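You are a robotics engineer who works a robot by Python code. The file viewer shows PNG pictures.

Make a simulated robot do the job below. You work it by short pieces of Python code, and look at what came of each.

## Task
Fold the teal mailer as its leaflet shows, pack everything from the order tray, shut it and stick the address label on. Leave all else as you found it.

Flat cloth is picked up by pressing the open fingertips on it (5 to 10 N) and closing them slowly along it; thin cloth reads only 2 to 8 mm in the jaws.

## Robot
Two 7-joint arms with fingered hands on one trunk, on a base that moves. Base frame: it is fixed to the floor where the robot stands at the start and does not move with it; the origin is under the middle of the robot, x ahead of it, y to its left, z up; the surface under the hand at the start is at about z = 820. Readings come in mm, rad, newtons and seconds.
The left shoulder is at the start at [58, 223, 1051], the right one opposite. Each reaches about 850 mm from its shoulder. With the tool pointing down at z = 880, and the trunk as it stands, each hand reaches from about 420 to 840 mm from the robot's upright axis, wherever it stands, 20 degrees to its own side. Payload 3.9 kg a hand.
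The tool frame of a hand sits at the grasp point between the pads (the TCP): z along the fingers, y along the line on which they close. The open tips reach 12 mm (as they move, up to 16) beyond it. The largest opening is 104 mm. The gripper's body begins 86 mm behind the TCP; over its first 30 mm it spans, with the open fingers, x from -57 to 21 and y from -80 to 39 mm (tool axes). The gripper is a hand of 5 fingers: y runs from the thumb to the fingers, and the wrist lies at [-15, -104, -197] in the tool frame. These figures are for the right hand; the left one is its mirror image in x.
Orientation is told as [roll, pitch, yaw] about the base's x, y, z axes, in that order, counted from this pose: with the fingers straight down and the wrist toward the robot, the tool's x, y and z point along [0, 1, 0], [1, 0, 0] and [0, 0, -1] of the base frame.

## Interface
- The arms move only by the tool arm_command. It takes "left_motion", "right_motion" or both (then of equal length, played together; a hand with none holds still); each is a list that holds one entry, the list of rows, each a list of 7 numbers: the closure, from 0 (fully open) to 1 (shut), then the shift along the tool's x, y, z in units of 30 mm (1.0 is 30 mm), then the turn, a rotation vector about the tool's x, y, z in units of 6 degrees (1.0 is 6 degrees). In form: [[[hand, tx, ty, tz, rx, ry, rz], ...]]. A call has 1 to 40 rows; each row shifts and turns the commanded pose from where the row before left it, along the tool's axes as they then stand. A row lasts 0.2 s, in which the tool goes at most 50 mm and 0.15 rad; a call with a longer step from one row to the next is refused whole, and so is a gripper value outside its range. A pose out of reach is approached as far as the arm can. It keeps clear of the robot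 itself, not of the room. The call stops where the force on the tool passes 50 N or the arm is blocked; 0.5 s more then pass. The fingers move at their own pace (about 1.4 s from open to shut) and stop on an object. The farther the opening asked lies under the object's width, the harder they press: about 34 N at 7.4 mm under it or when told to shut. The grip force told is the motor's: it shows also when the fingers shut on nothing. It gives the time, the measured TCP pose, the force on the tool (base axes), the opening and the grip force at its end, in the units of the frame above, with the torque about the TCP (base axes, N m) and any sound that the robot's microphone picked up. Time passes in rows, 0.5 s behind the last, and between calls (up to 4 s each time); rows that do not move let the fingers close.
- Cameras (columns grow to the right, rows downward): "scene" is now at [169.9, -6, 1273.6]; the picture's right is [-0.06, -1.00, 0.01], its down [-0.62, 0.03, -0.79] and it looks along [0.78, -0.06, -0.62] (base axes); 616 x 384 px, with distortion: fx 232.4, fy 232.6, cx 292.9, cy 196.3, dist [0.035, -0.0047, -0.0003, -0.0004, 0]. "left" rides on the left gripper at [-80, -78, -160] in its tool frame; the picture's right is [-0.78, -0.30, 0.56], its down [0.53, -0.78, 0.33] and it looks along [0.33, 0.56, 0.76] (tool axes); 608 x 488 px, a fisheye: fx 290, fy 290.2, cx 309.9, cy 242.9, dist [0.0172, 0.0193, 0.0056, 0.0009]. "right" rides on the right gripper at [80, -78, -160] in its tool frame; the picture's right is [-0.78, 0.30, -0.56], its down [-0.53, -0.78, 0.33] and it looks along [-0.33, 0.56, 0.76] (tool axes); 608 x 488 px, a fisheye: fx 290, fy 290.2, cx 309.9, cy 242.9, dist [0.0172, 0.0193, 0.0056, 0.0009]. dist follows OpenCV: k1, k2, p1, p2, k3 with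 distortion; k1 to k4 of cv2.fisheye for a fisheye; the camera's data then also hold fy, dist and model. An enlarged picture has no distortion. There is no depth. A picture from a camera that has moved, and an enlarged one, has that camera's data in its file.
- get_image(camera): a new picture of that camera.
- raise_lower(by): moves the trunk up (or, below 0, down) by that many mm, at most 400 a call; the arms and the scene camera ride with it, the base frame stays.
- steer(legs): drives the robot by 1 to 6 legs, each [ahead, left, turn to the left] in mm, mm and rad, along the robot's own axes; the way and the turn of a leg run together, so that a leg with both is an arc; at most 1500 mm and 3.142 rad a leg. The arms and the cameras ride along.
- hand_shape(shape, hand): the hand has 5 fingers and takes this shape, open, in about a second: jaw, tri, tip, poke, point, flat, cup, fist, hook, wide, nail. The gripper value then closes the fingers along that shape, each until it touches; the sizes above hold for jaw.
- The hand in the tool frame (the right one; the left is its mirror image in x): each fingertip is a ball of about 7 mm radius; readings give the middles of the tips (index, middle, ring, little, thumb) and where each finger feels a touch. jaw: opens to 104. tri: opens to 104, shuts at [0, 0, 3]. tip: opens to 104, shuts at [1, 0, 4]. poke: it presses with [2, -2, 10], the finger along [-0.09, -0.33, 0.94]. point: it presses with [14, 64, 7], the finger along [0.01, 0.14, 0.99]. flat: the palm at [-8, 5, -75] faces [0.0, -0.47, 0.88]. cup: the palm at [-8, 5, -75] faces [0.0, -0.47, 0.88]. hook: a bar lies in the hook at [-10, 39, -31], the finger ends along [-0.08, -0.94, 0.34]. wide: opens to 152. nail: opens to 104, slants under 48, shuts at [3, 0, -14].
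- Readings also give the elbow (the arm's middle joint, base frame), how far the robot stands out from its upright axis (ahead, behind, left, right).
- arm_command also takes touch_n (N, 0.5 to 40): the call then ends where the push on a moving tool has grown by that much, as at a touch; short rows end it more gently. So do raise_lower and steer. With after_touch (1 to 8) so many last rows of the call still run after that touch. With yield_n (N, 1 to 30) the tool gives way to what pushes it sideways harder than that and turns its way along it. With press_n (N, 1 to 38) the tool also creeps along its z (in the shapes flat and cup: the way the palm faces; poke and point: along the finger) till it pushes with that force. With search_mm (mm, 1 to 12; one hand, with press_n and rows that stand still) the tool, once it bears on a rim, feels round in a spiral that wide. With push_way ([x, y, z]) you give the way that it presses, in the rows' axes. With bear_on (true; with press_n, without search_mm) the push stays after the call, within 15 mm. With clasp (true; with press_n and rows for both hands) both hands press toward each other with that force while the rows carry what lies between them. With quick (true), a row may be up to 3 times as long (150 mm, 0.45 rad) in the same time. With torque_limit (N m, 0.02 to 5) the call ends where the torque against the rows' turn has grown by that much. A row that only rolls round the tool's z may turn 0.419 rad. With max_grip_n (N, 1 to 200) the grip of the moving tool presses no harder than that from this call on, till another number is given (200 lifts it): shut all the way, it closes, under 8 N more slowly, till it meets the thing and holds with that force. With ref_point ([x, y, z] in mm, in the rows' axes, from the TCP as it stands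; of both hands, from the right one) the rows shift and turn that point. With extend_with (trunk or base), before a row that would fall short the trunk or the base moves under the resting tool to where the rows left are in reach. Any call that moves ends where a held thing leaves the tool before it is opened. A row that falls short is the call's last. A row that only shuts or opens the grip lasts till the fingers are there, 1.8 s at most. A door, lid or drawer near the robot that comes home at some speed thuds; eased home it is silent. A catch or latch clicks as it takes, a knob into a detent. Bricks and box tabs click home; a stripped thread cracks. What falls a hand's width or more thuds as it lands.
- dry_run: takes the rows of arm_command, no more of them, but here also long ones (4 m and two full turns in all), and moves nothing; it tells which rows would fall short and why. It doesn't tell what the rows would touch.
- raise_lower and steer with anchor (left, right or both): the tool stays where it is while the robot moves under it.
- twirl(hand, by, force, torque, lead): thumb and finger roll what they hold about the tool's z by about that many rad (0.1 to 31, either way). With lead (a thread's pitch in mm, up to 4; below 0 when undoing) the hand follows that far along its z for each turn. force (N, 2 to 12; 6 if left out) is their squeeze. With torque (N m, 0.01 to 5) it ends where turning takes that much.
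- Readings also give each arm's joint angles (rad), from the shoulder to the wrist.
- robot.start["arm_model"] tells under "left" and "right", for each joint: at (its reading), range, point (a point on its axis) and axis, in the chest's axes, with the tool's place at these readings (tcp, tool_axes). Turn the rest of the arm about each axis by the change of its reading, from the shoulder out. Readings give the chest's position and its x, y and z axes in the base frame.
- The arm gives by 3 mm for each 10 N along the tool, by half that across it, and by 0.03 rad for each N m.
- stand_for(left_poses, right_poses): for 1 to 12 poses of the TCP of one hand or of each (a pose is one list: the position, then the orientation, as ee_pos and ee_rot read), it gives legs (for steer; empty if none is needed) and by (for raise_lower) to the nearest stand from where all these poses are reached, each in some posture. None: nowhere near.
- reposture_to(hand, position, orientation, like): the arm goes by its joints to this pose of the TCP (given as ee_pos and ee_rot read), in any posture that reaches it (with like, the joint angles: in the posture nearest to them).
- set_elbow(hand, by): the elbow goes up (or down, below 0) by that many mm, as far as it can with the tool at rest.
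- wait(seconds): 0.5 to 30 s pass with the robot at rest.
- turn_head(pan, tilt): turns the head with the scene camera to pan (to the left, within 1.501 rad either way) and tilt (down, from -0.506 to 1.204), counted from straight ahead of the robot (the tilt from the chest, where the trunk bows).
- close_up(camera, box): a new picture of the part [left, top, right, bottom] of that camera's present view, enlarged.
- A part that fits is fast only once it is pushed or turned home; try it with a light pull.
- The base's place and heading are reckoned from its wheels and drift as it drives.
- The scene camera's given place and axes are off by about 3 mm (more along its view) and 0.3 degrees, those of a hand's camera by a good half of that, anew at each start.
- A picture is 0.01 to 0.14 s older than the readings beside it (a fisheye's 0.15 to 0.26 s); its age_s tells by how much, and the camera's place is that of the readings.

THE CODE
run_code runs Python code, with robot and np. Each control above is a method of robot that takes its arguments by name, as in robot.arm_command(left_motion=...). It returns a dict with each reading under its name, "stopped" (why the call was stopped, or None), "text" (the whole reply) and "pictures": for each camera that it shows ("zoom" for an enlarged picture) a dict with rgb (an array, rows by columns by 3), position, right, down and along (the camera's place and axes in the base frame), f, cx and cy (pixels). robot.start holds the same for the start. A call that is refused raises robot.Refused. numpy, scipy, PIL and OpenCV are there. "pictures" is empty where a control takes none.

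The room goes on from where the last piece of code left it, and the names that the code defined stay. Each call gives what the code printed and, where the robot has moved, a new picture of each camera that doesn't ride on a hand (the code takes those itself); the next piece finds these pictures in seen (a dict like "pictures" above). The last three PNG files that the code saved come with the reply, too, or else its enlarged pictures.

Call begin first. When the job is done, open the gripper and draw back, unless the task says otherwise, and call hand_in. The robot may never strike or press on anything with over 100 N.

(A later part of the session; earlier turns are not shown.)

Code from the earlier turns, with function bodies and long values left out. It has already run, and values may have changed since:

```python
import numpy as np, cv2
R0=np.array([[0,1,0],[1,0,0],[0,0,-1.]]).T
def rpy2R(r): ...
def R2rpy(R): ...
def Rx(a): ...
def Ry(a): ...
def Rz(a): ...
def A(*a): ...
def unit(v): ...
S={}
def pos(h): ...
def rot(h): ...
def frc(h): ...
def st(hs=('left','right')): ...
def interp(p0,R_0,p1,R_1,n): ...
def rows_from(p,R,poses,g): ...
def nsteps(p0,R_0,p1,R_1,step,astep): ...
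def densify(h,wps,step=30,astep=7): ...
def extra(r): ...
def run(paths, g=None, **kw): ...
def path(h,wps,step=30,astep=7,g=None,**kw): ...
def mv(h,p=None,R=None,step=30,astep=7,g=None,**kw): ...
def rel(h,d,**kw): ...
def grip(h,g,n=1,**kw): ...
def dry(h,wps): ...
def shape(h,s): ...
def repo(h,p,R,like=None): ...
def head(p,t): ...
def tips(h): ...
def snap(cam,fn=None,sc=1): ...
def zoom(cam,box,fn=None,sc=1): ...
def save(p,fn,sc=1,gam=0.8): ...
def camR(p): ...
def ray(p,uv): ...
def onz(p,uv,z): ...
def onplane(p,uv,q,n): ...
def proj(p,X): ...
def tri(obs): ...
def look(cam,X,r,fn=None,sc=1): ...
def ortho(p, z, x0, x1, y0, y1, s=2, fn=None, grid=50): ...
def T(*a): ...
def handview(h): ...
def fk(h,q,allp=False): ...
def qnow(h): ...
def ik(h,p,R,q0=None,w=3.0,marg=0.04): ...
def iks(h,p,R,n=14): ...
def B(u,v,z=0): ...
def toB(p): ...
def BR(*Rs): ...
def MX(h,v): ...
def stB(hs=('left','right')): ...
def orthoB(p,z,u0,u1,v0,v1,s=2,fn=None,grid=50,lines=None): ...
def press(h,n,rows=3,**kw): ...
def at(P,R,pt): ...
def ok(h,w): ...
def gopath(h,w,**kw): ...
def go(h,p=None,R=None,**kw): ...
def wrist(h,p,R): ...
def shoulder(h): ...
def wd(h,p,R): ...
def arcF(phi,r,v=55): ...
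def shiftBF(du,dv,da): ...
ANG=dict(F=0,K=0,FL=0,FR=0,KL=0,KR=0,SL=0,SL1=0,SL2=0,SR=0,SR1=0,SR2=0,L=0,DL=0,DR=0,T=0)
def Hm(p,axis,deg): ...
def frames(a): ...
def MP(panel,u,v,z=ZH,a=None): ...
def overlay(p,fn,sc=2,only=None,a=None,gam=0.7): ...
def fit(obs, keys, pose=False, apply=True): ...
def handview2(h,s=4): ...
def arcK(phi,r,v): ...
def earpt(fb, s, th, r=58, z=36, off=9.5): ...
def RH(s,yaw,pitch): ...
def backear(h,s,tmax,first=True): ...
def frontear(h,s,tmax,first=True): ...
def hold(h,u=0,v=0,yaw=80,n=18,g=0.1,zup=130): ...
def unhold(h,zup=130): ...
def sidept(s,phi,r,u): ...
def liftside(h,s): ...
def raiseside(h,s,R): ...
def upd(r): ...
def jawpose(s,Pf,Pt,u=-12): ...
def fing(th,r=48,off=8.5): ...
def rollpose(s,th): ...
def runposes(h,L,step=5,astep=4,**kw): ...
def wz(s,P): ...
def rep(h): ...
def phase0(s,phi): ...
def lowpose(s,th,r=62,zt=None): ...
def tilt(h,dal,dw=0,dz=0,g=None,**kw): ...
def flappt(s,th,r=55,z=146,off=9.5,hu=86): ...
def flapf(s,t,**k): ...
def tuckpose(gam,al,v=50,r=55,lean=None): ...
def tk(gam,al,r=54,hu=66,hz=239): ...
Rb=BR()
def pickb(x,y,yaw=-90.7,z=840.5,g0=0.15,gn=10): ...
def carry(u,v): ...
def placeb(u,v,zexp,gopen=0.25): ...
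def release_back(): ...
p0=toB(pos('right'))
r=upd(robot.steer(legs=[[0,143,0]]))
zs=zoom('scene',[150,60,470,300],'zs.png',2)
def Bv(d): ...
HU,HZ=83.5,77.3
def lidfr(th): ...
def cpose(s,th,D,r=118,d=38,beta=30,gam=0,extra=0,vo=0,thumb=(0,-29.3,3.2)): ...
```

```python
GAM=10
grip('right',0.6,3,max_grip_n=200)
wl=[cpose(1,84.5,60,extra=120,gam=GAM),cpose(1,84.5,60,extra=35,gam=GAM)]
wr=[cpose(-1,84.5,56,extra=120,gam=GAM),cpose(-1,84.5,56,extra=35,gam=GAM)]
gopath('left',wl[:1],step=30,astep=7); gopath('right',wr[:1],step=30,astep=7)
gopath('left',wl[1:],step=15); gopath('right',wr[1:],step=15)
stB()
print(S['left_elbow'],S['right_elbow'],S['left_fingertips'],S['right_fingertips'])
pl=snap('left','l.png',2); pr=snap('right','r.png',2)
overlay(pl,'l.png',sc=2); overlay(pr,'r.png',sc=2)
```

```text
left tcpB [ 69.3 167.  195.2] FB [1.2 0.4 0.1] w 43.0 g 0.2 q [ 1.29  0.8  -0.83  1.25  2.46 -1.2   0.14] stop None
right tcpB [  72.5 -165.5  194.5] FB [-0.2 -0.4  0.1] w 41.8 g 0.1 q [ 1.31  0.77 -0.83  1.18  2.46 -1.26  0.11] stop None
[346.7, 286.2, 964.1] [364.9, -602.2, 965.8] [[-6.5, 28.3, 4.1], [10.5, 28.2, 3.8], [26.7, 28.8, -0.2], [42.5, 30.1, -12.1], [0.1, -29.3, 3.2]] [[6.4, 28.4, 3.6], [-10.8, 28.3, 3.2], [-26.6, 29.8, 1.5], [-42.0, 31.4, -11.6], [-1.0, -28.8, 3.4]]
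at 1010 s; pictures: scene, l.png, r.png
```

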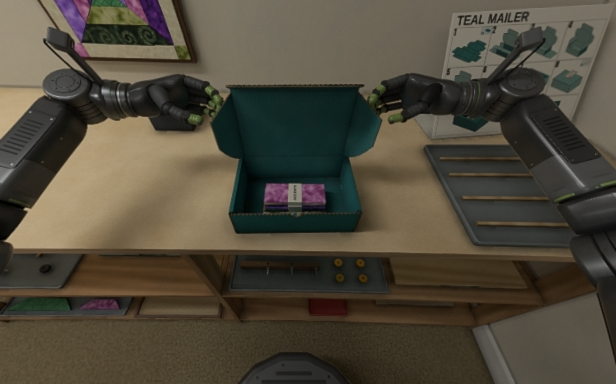

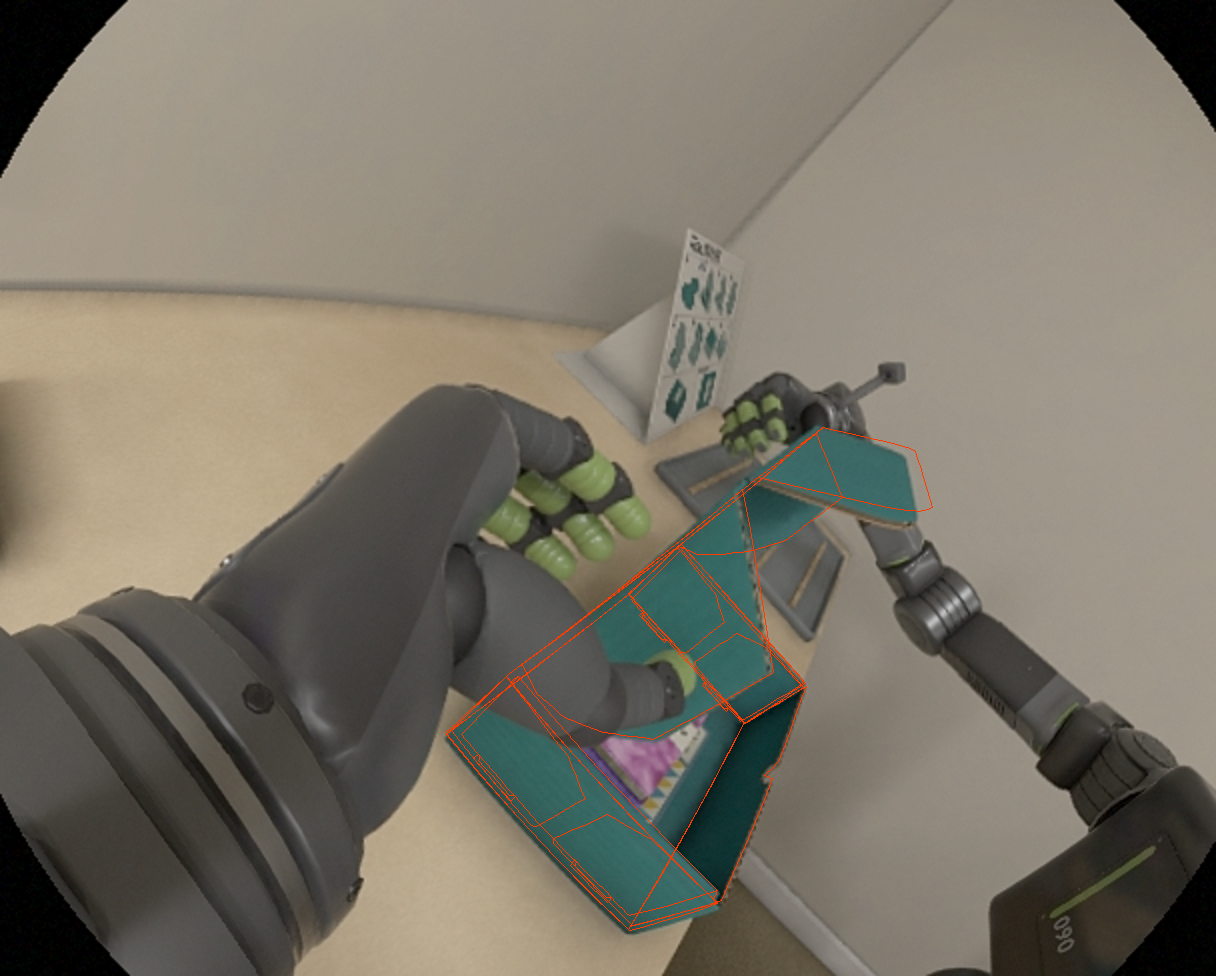

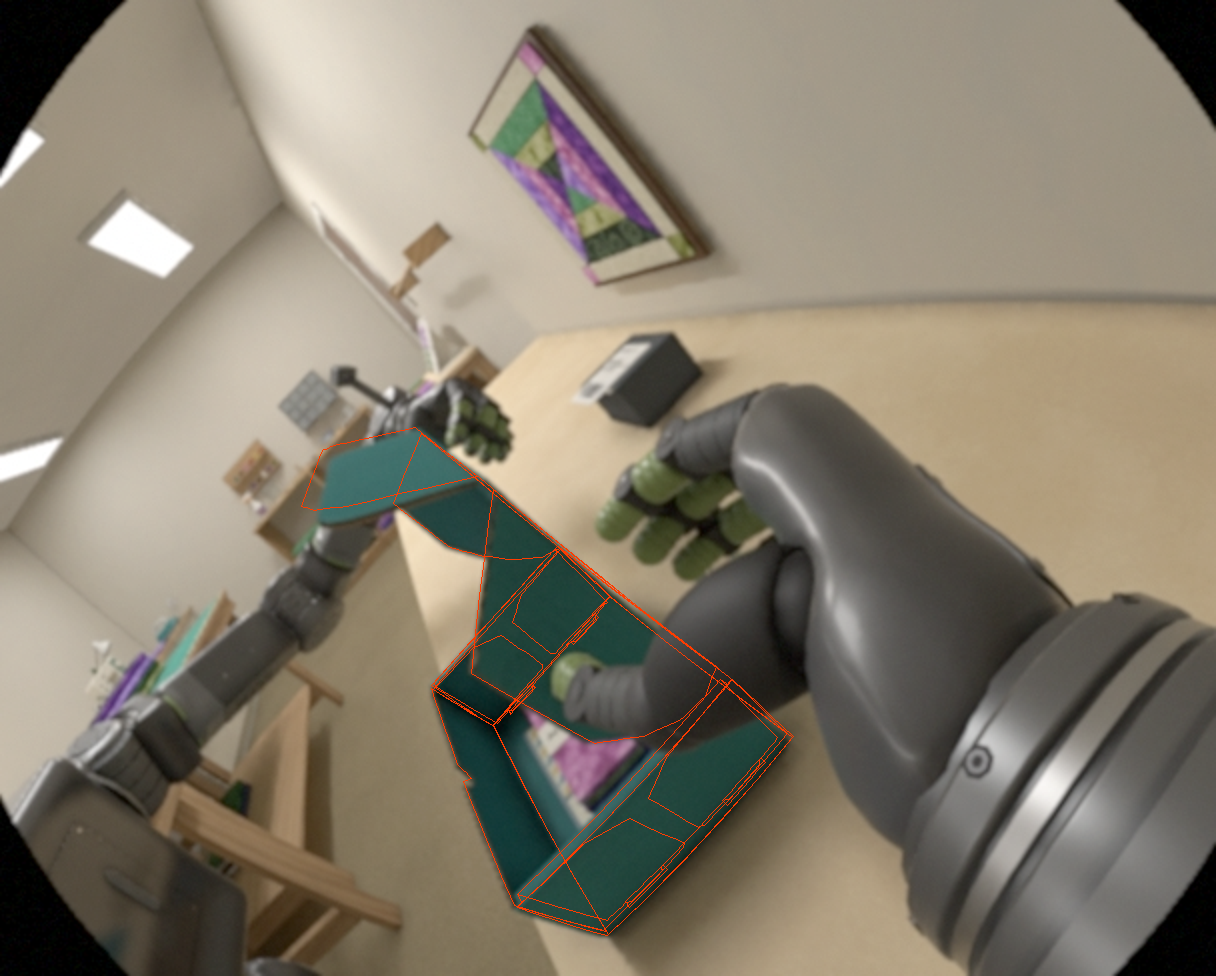

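```python
for pic,uv,v in ((pl,(917,520),110),(pl,(908,460),-110),(pr,(320,520),-110),(pr,(328,460),110),(pl,(757,480),115),(pr,(482,480),-115)):
    print(toB(onplane(pic,np.array(uv)/2,B(0,v,0),Bv([0,1,0]))).round(1))
def both(wl,wr,step=6,astep=3,**kw):
    a=densify('left',wl,step,astep); b=densify('right',wr,step,astep)
    return a,b
import inspect
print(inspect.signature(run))
def two(wl,wr,n,**kw):
    # n rows per waypoint
    L=[];Rr=[]
    for h,w,out in (('left',wl,L),('right',wr,Rr)):
        assert ok(h,w)
        p,R=pos(h),rot(h)
        for q,Q in w:
            out+=interp(p,R,q,Q,n); p,R=q,Q
    return run({'left':L,'right':Rr},**kw)
TH=84.5
wl=[cpose(1,TH,60,extra=15,gam=GAM),cpose(1,TH,60,gam=GAM)]+[cpose(1,TH,D,gam=GAM) for D in (68,76,84,90)]
wr=[cpose(-1,TH,56,extra=15,gam=GAM),cpose(-1,TH,58,gam=GAM)]+[cpose(-1,TH,D,gam=GAM) for D in (66,75,84,90)]
r=two(wl,wr,3)
stB(); print(S.get('left_touch'),S.get('right_touch'))
zs=zoom('scene',[190,60,410,250],'zs.png',2)
pl=snap('left','l.png',2); pr=snap('right','r.png',2)
```

```text
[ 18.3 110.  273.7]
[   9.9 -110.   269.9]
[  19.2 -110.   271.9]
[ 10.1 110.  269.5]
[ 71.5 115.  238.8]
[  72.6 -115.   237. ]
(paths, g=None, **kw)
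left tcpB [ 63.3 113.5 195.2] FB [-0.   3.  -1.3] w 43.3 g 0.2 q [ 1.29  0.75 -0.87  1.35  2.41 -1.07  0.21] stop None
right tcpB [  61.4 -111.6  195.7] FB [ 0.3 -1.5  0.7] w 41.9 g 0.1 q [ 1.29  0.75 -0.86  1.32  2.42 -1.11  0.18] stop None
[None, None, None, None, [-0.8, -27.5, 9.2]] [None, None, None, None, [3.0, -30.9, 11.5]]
at 1014 s; pictures: scene, zs.png, l.png, r.png
```

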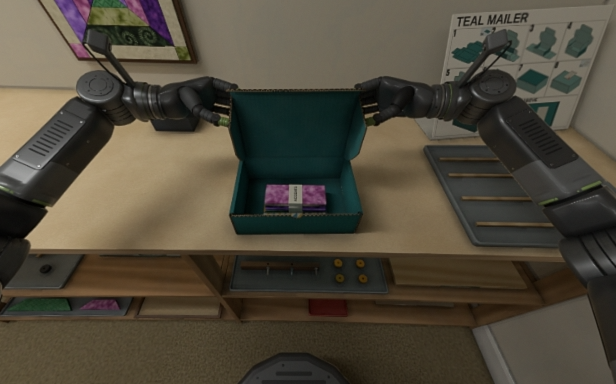

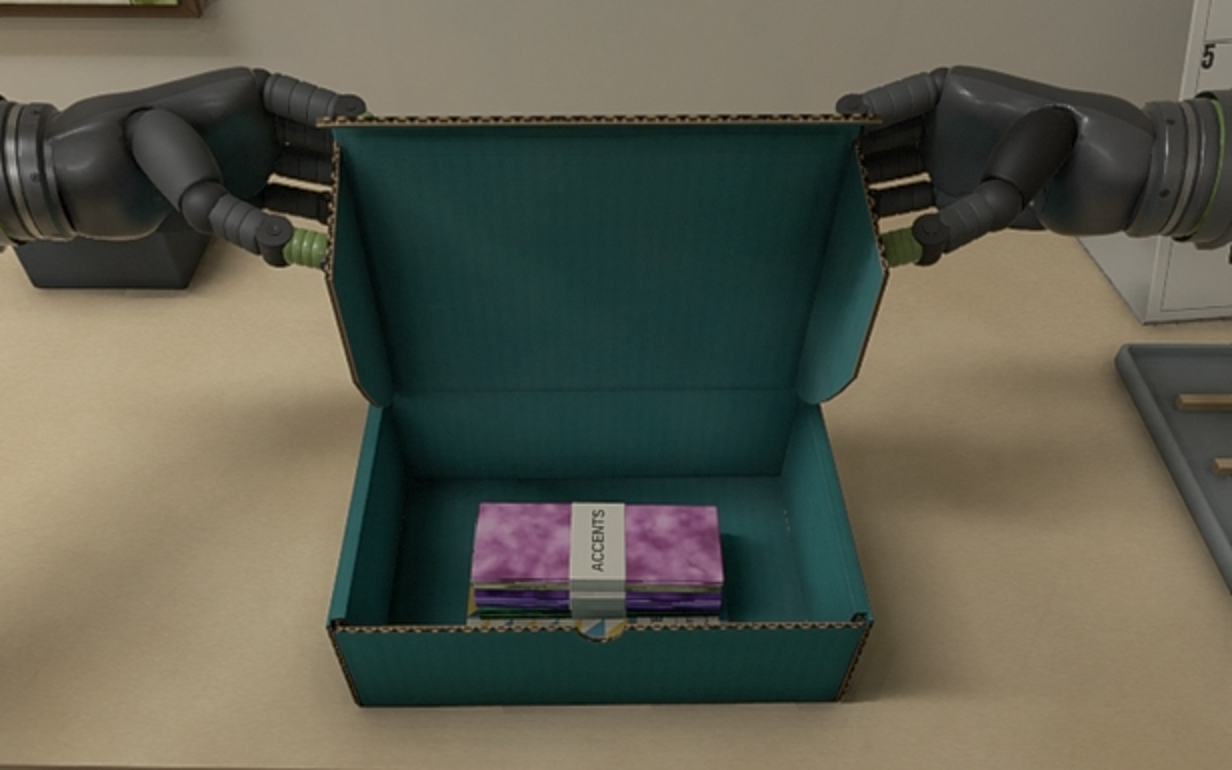

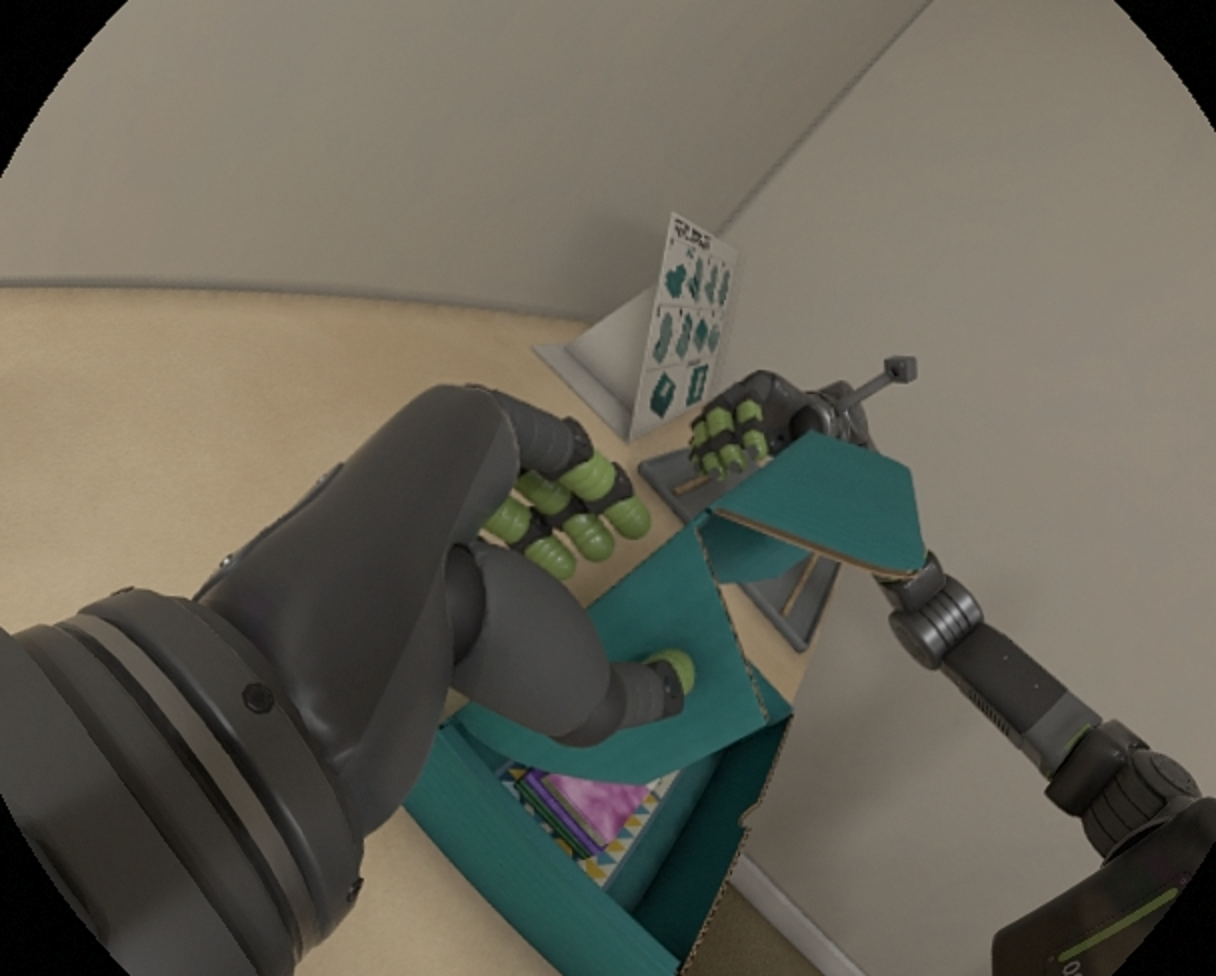

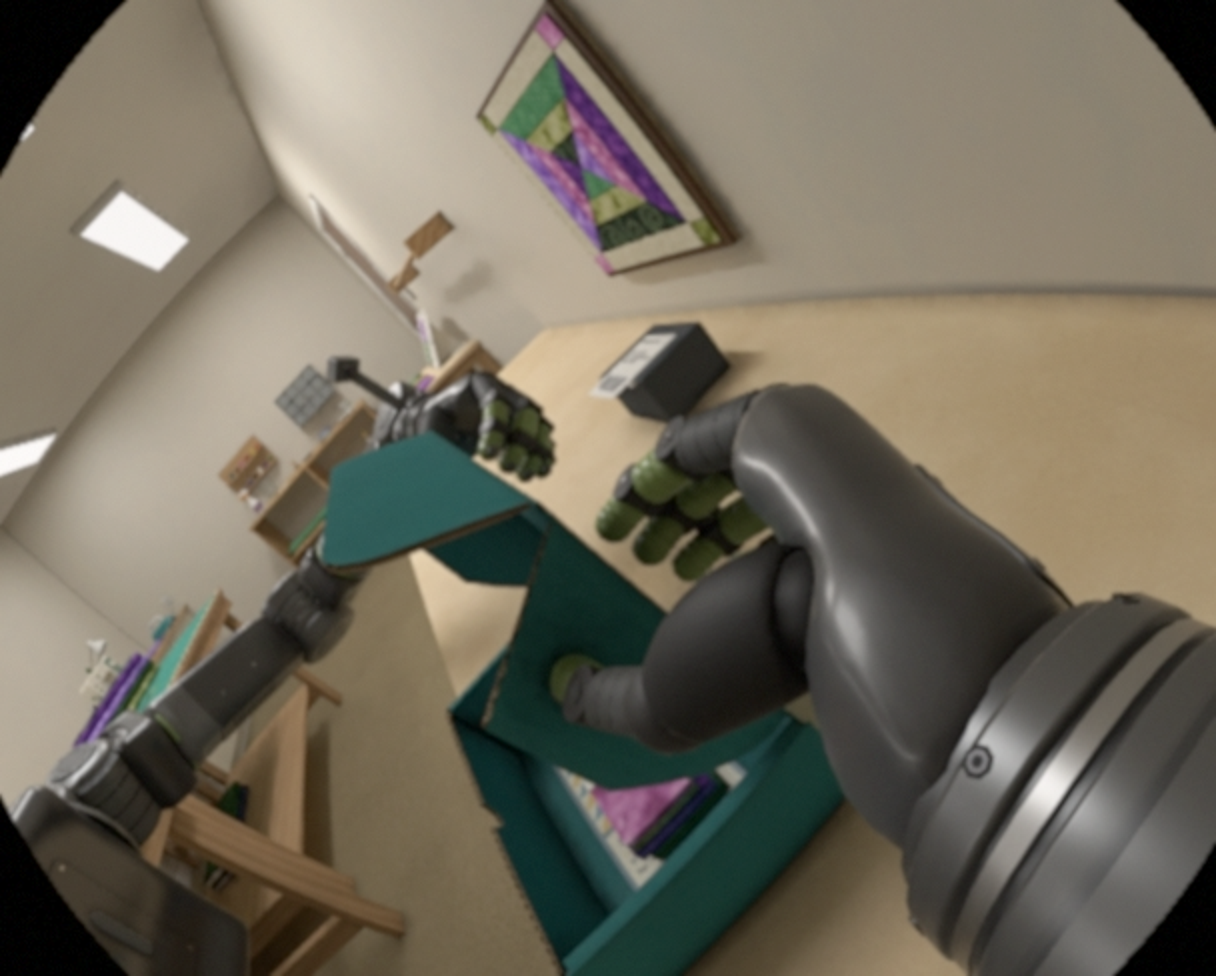

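```python
fit([(zs,2,'F',(-158,123.5),(333,628)),(zs,2,'F',(-158,-123.5),(869,625)),(zs,2,'F',(-82.5,126.5),(360,704)),(zs,2,'F',(-82.5,-126.5),(838,699)),
     (zs,2,'L',(320,115),(338,135)),(zs,2,'L',(320,-115),(858,132)),(zs,2,'DL',(290,181.5),(329,275)),(zs,2,'DR',(290,-181.5),(885,272)),
     (zs,2,'DL',(227,181.5),(354,380)),(zs,2,'DR',(227,-181.5),(857,375))],['L','DL','DR'],pose=True,apply=False)
for h in ('left','right'): print(h,np.array([toB(t) for t in tips(h)]).round(1)[[0,4]])
ANG.update(DL=90,DR=90,T=57)
overlay(zs,'ov.png',sc=2)
```

```text
{'L': 5.7, 'DL': 89.0, 'DR': 83.2, 'du': 0.1, 'dv': -1.1, 'da': -0.1} res [  2.  -1.  -3.  -2.  -0.   1.   0.   2.  -3. -12.   3. -12.  -2.   4.   3.   3.   2.   5.  -3.   6.]
left [[ 84.5  94.7 202.8]
 [ 36.6 125.5 192.2]]
right [[  83.   -93.4  203.4]
 [  35.1 -123.3  191.6]]
at 1014 s; pictures: ov.png
```

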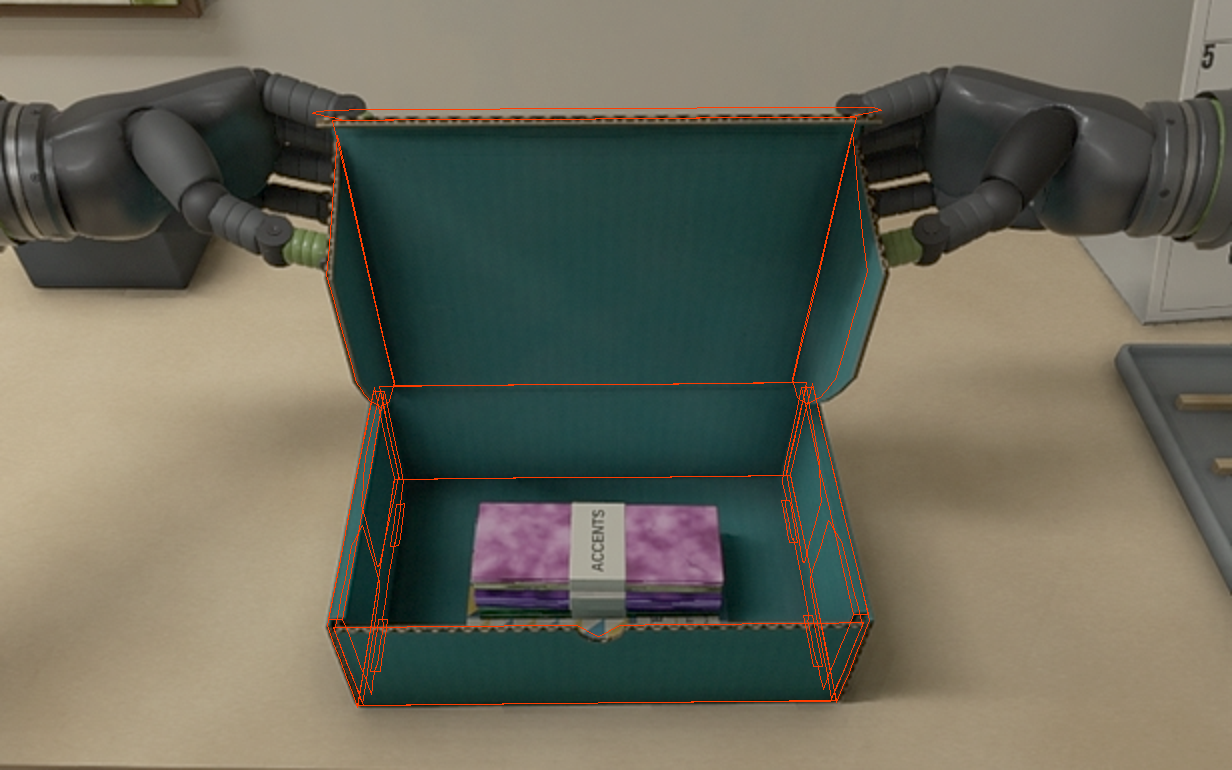

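```python
def cp(s,th,D=93.5,extra=-1.2,vo=3,**kw): return cpose(s,th,D,gam=GAM,extra=extra,vo=vo,**kw)
ths=(84,81,78,75)
r=two([cp(1,t) for t in ths],[cp(-1,t) for t in ths],3)
stB(); print(S.get('left_touch'),S.get('right_touch'))
for h in ('left','right'): print(h,np.array([toB(t) for t in tips(h)]).round(1)[[0,4]])
zs=zoom('scene',[190,60,410,250],'zs.png',2)
ANG.update(L=14,DL=92,DR=92); overlay(zs,'ov.png',sc=2)
```

```text
left tcpB [ 41.9 108.3 189.5] FB [-0.2  1.4  1.8] w 42.3 g 0.1 q [ 1.2   0.79 -0.81  1.49  2.39 -0.99  0.08] stop None
right tcpB [  42.3 -104.1  188.4] FB [-0.5 -2.2  1.1] w 41.1 g 0.3 q [ 1.21  0.77 -0.8   1.44  2.4  -1.04  0.06] stop None
[None, None, None, None, [-1.3, -24.3, 7.7]] [None, None, None, None, [1.2, -25.0, 8.3]]
left [[ 61.5  89.7 200.7]
 [ 16.  121.4 181.9]]
right [[  62.3  -85.8  199.6]
 [  18.7 -115.7  180.7]]
at 1017 s; pictures: scene, zs.png, ov.png
```

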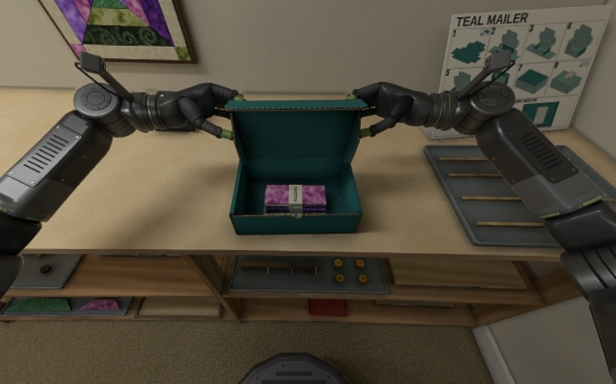

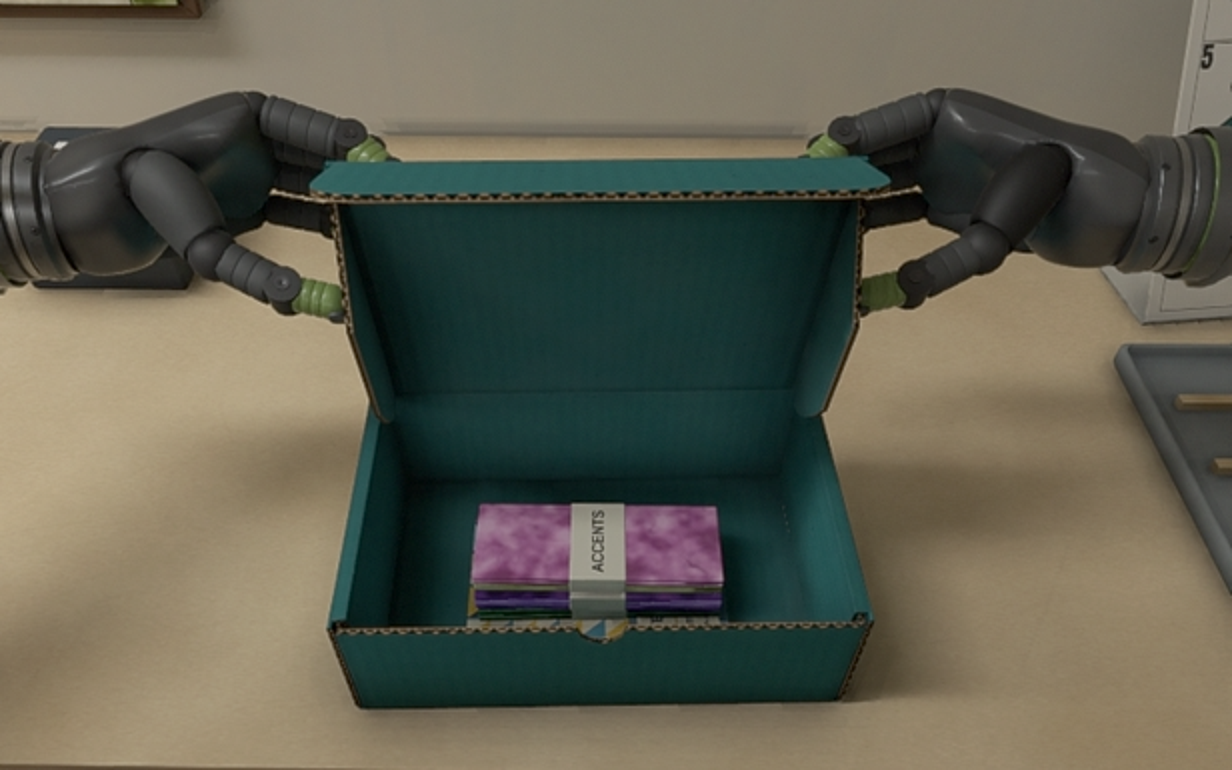

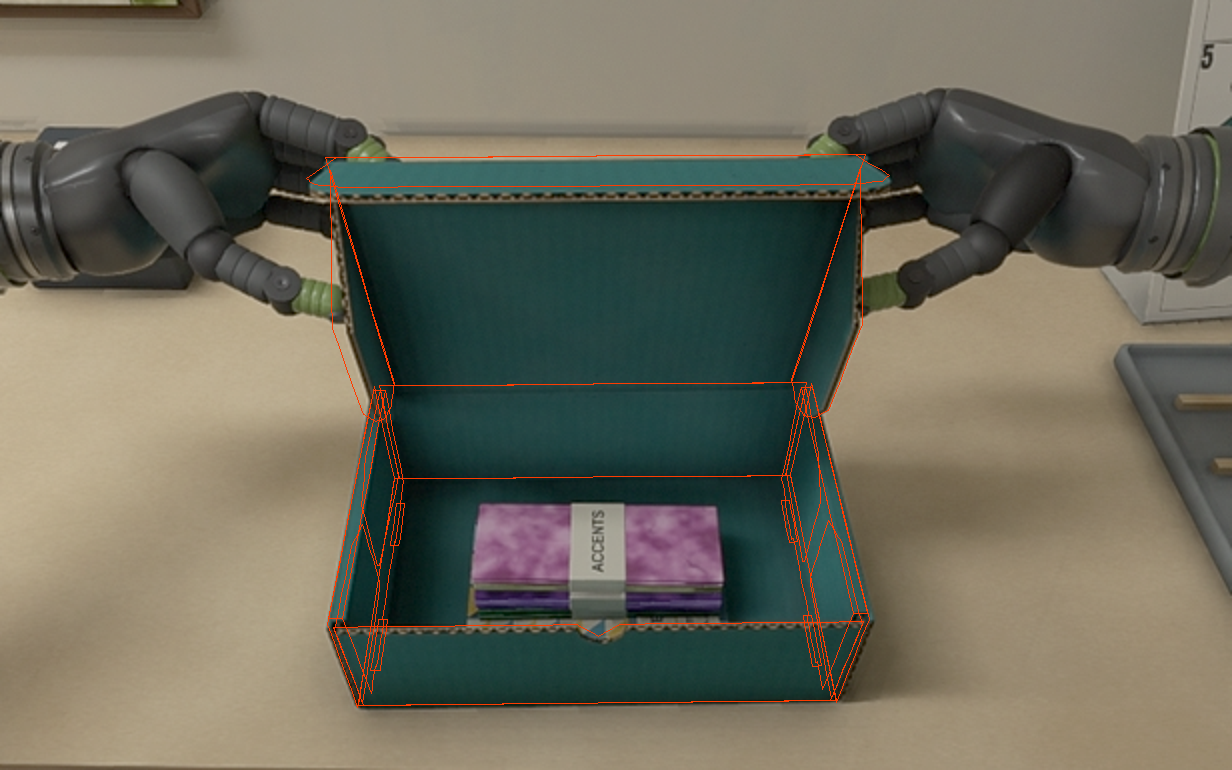

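```python
ths=(72,69,66,63,60)
r=two([cp(1,t,extra=-0.5) for t in ths],[cp(-1,t) for t in ths],3)
stB(); print(S.get('left_touch'),S.get('right_touch'))
for h in ('left','right'): print(h,np.array([toB(t) for t in tips(h)]).round(1)[[0,4]])
zs=zoom('scene',[190,60,410,250],'zs.png',2)
pl=snap('left','l.png',2); pr=snap('right','r.png',2)
```

```text
left tcpB [ 15.1 112.5 174.2] FB [-0.2  1.   1.2] w 42.5 g 0.0 q [ 1.07  0.85 -0.72  1.64  2.4  -0.91 -0.18] stop None
right tcpB [  12.8 -105.7  174.8] FB [-0.1  0.   1. ] w 43.1 g 0.1 q [ 1.08  0.84 -0.72  1.61  2.39 -0.95 -0.18] stop None
[[-7.3, 22.8, 6.7], None, None, None, [-1.0, -26.1, 9.0]] [[6.8, 22.9, 7.0], None, None, None, [1.0, -25.5, 8.2]]
left [[ 31.2  94.  190.1]
 [ -7.6 124.3 160.3]]
right [[  29.2  -87.3  190.8]
 [  -9.9 -117.6  160.4]]
at 1021 s; pictures: scene, zs.png, l.png, r.png
```

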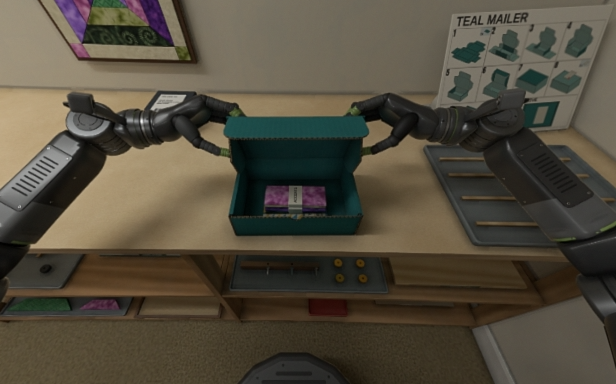

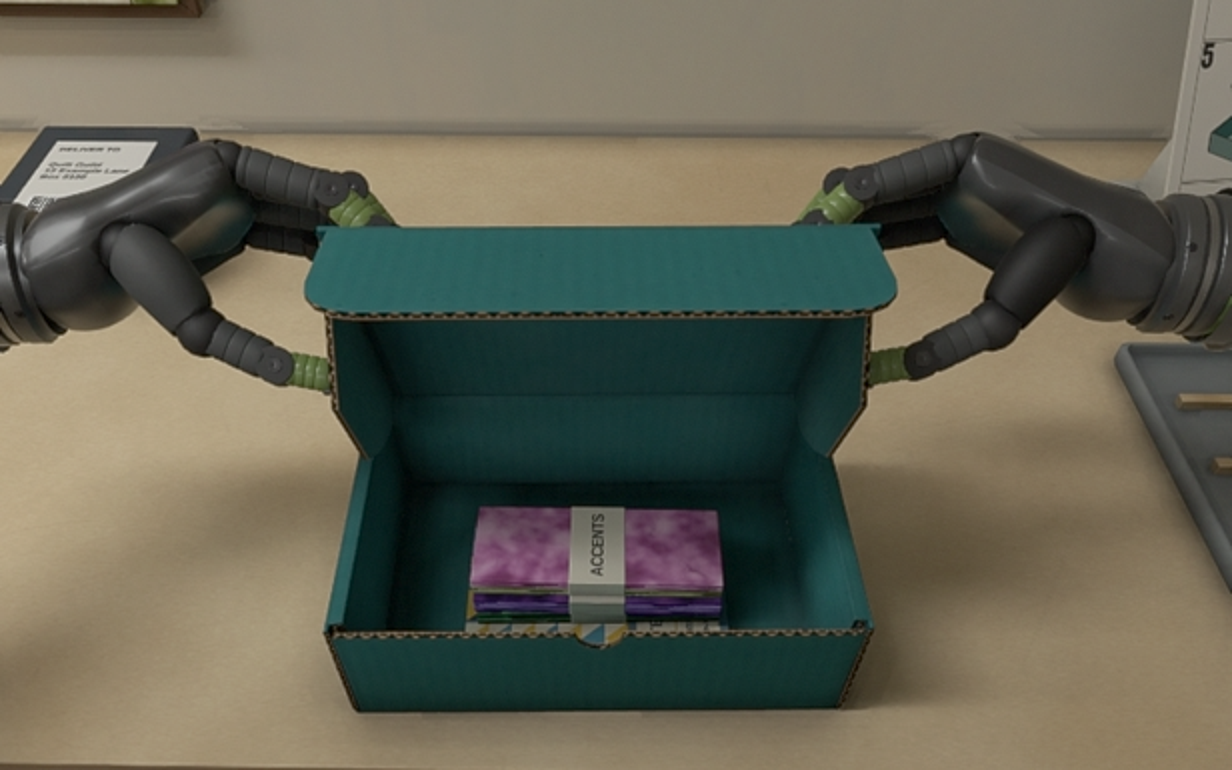

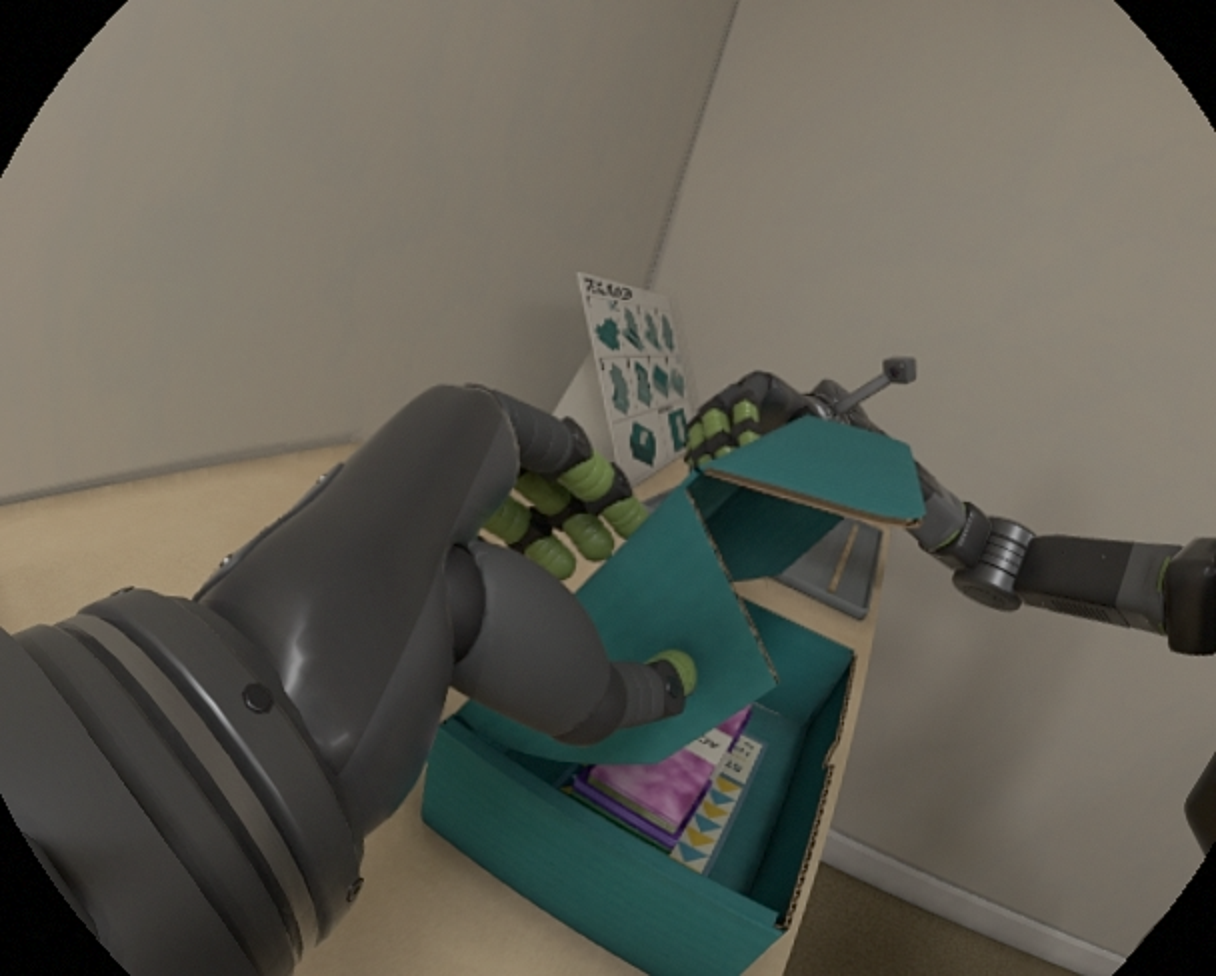

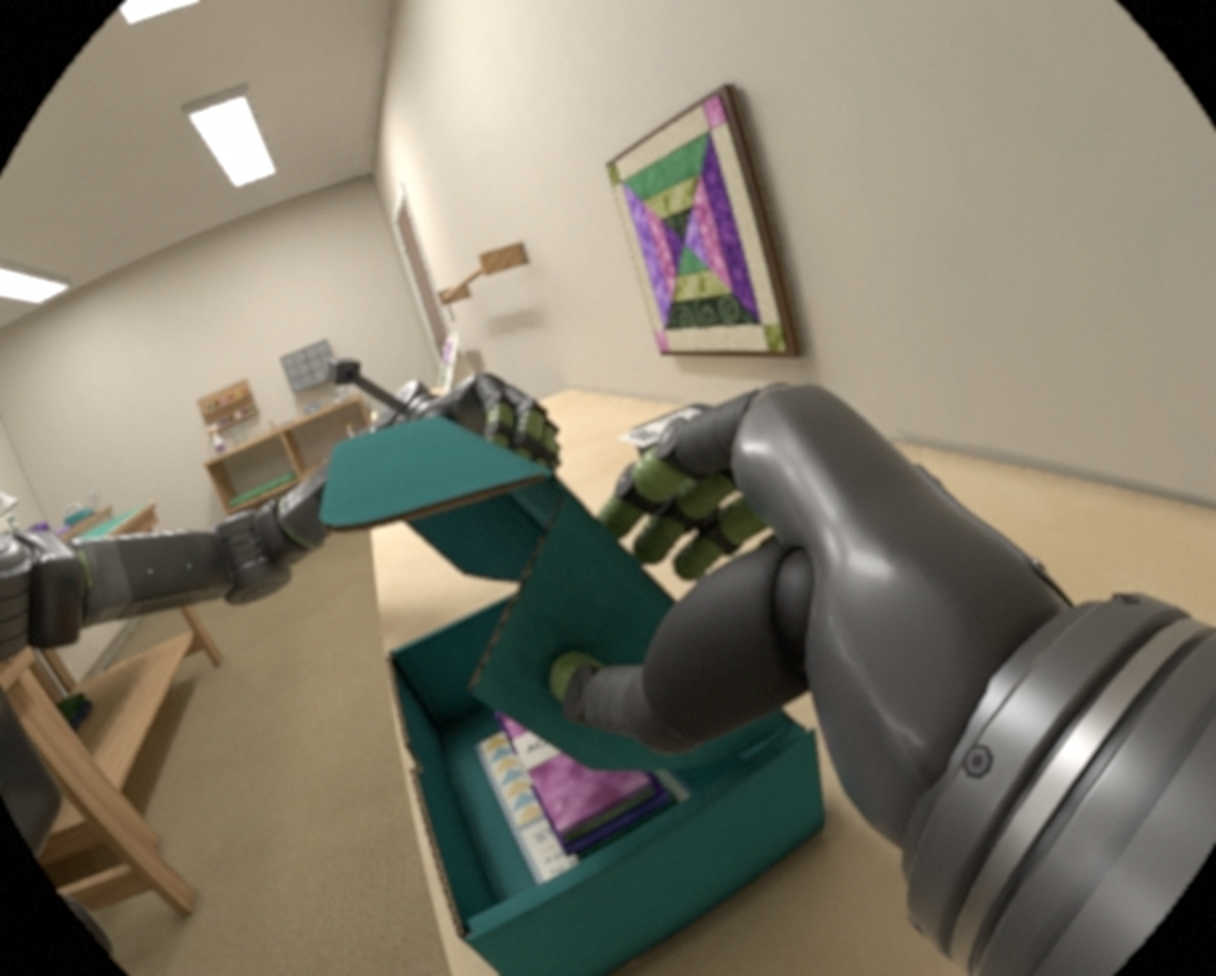

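```python
ths=(59,56,53,50,47,45)
r=two([cp(1,t,extra=-2.2) for t in ths],[cp(-1,t,extra=-2.0) for t in ths],3,touch_n=8)
stB(); print(S.get('left_touch'),S.get('right_touch'))
for h in ('left','right'): print(h,np.array([toB(t) for t in tips(h)]).round(1)[[0,4]])
zs=zoom('scene',[190,80,410,260],'zs.png',2)
pl=snap('left','l.png',2); pr=snap('right','r.png',2)
```

```text
left tcpB [ -9.8 107.6 151.6] FB [2.  2.1 1.7] w 41.5 g 0.0 q [ 0.91  0.87 -0.61  1.75  2.37 -0.86 -0.44] stop None
right tcpB [  -8.5 -103.5  151.1] FB [-0.8 -0.6  0.4] w 42.8 g 0.0 q [ 0.93  0.85 -0.62  1.71  2.4  -0.9  -0.47] stop None
[[-7.4, 22.4, 5.9], None, None, None, [-1.3, -23.9, 8.2]] [None, None, None, None, [1.1, -24.7, 8.2]]
left [[  1.7  89.  171.1]
 [-28.2 119.5 132.4]]
right [[   3.2  -85.3  170.9]
 [ -26.6 -115.4  131.2]]
at 1025 s; pictures: scene, zs.png, l.png, r.png
```

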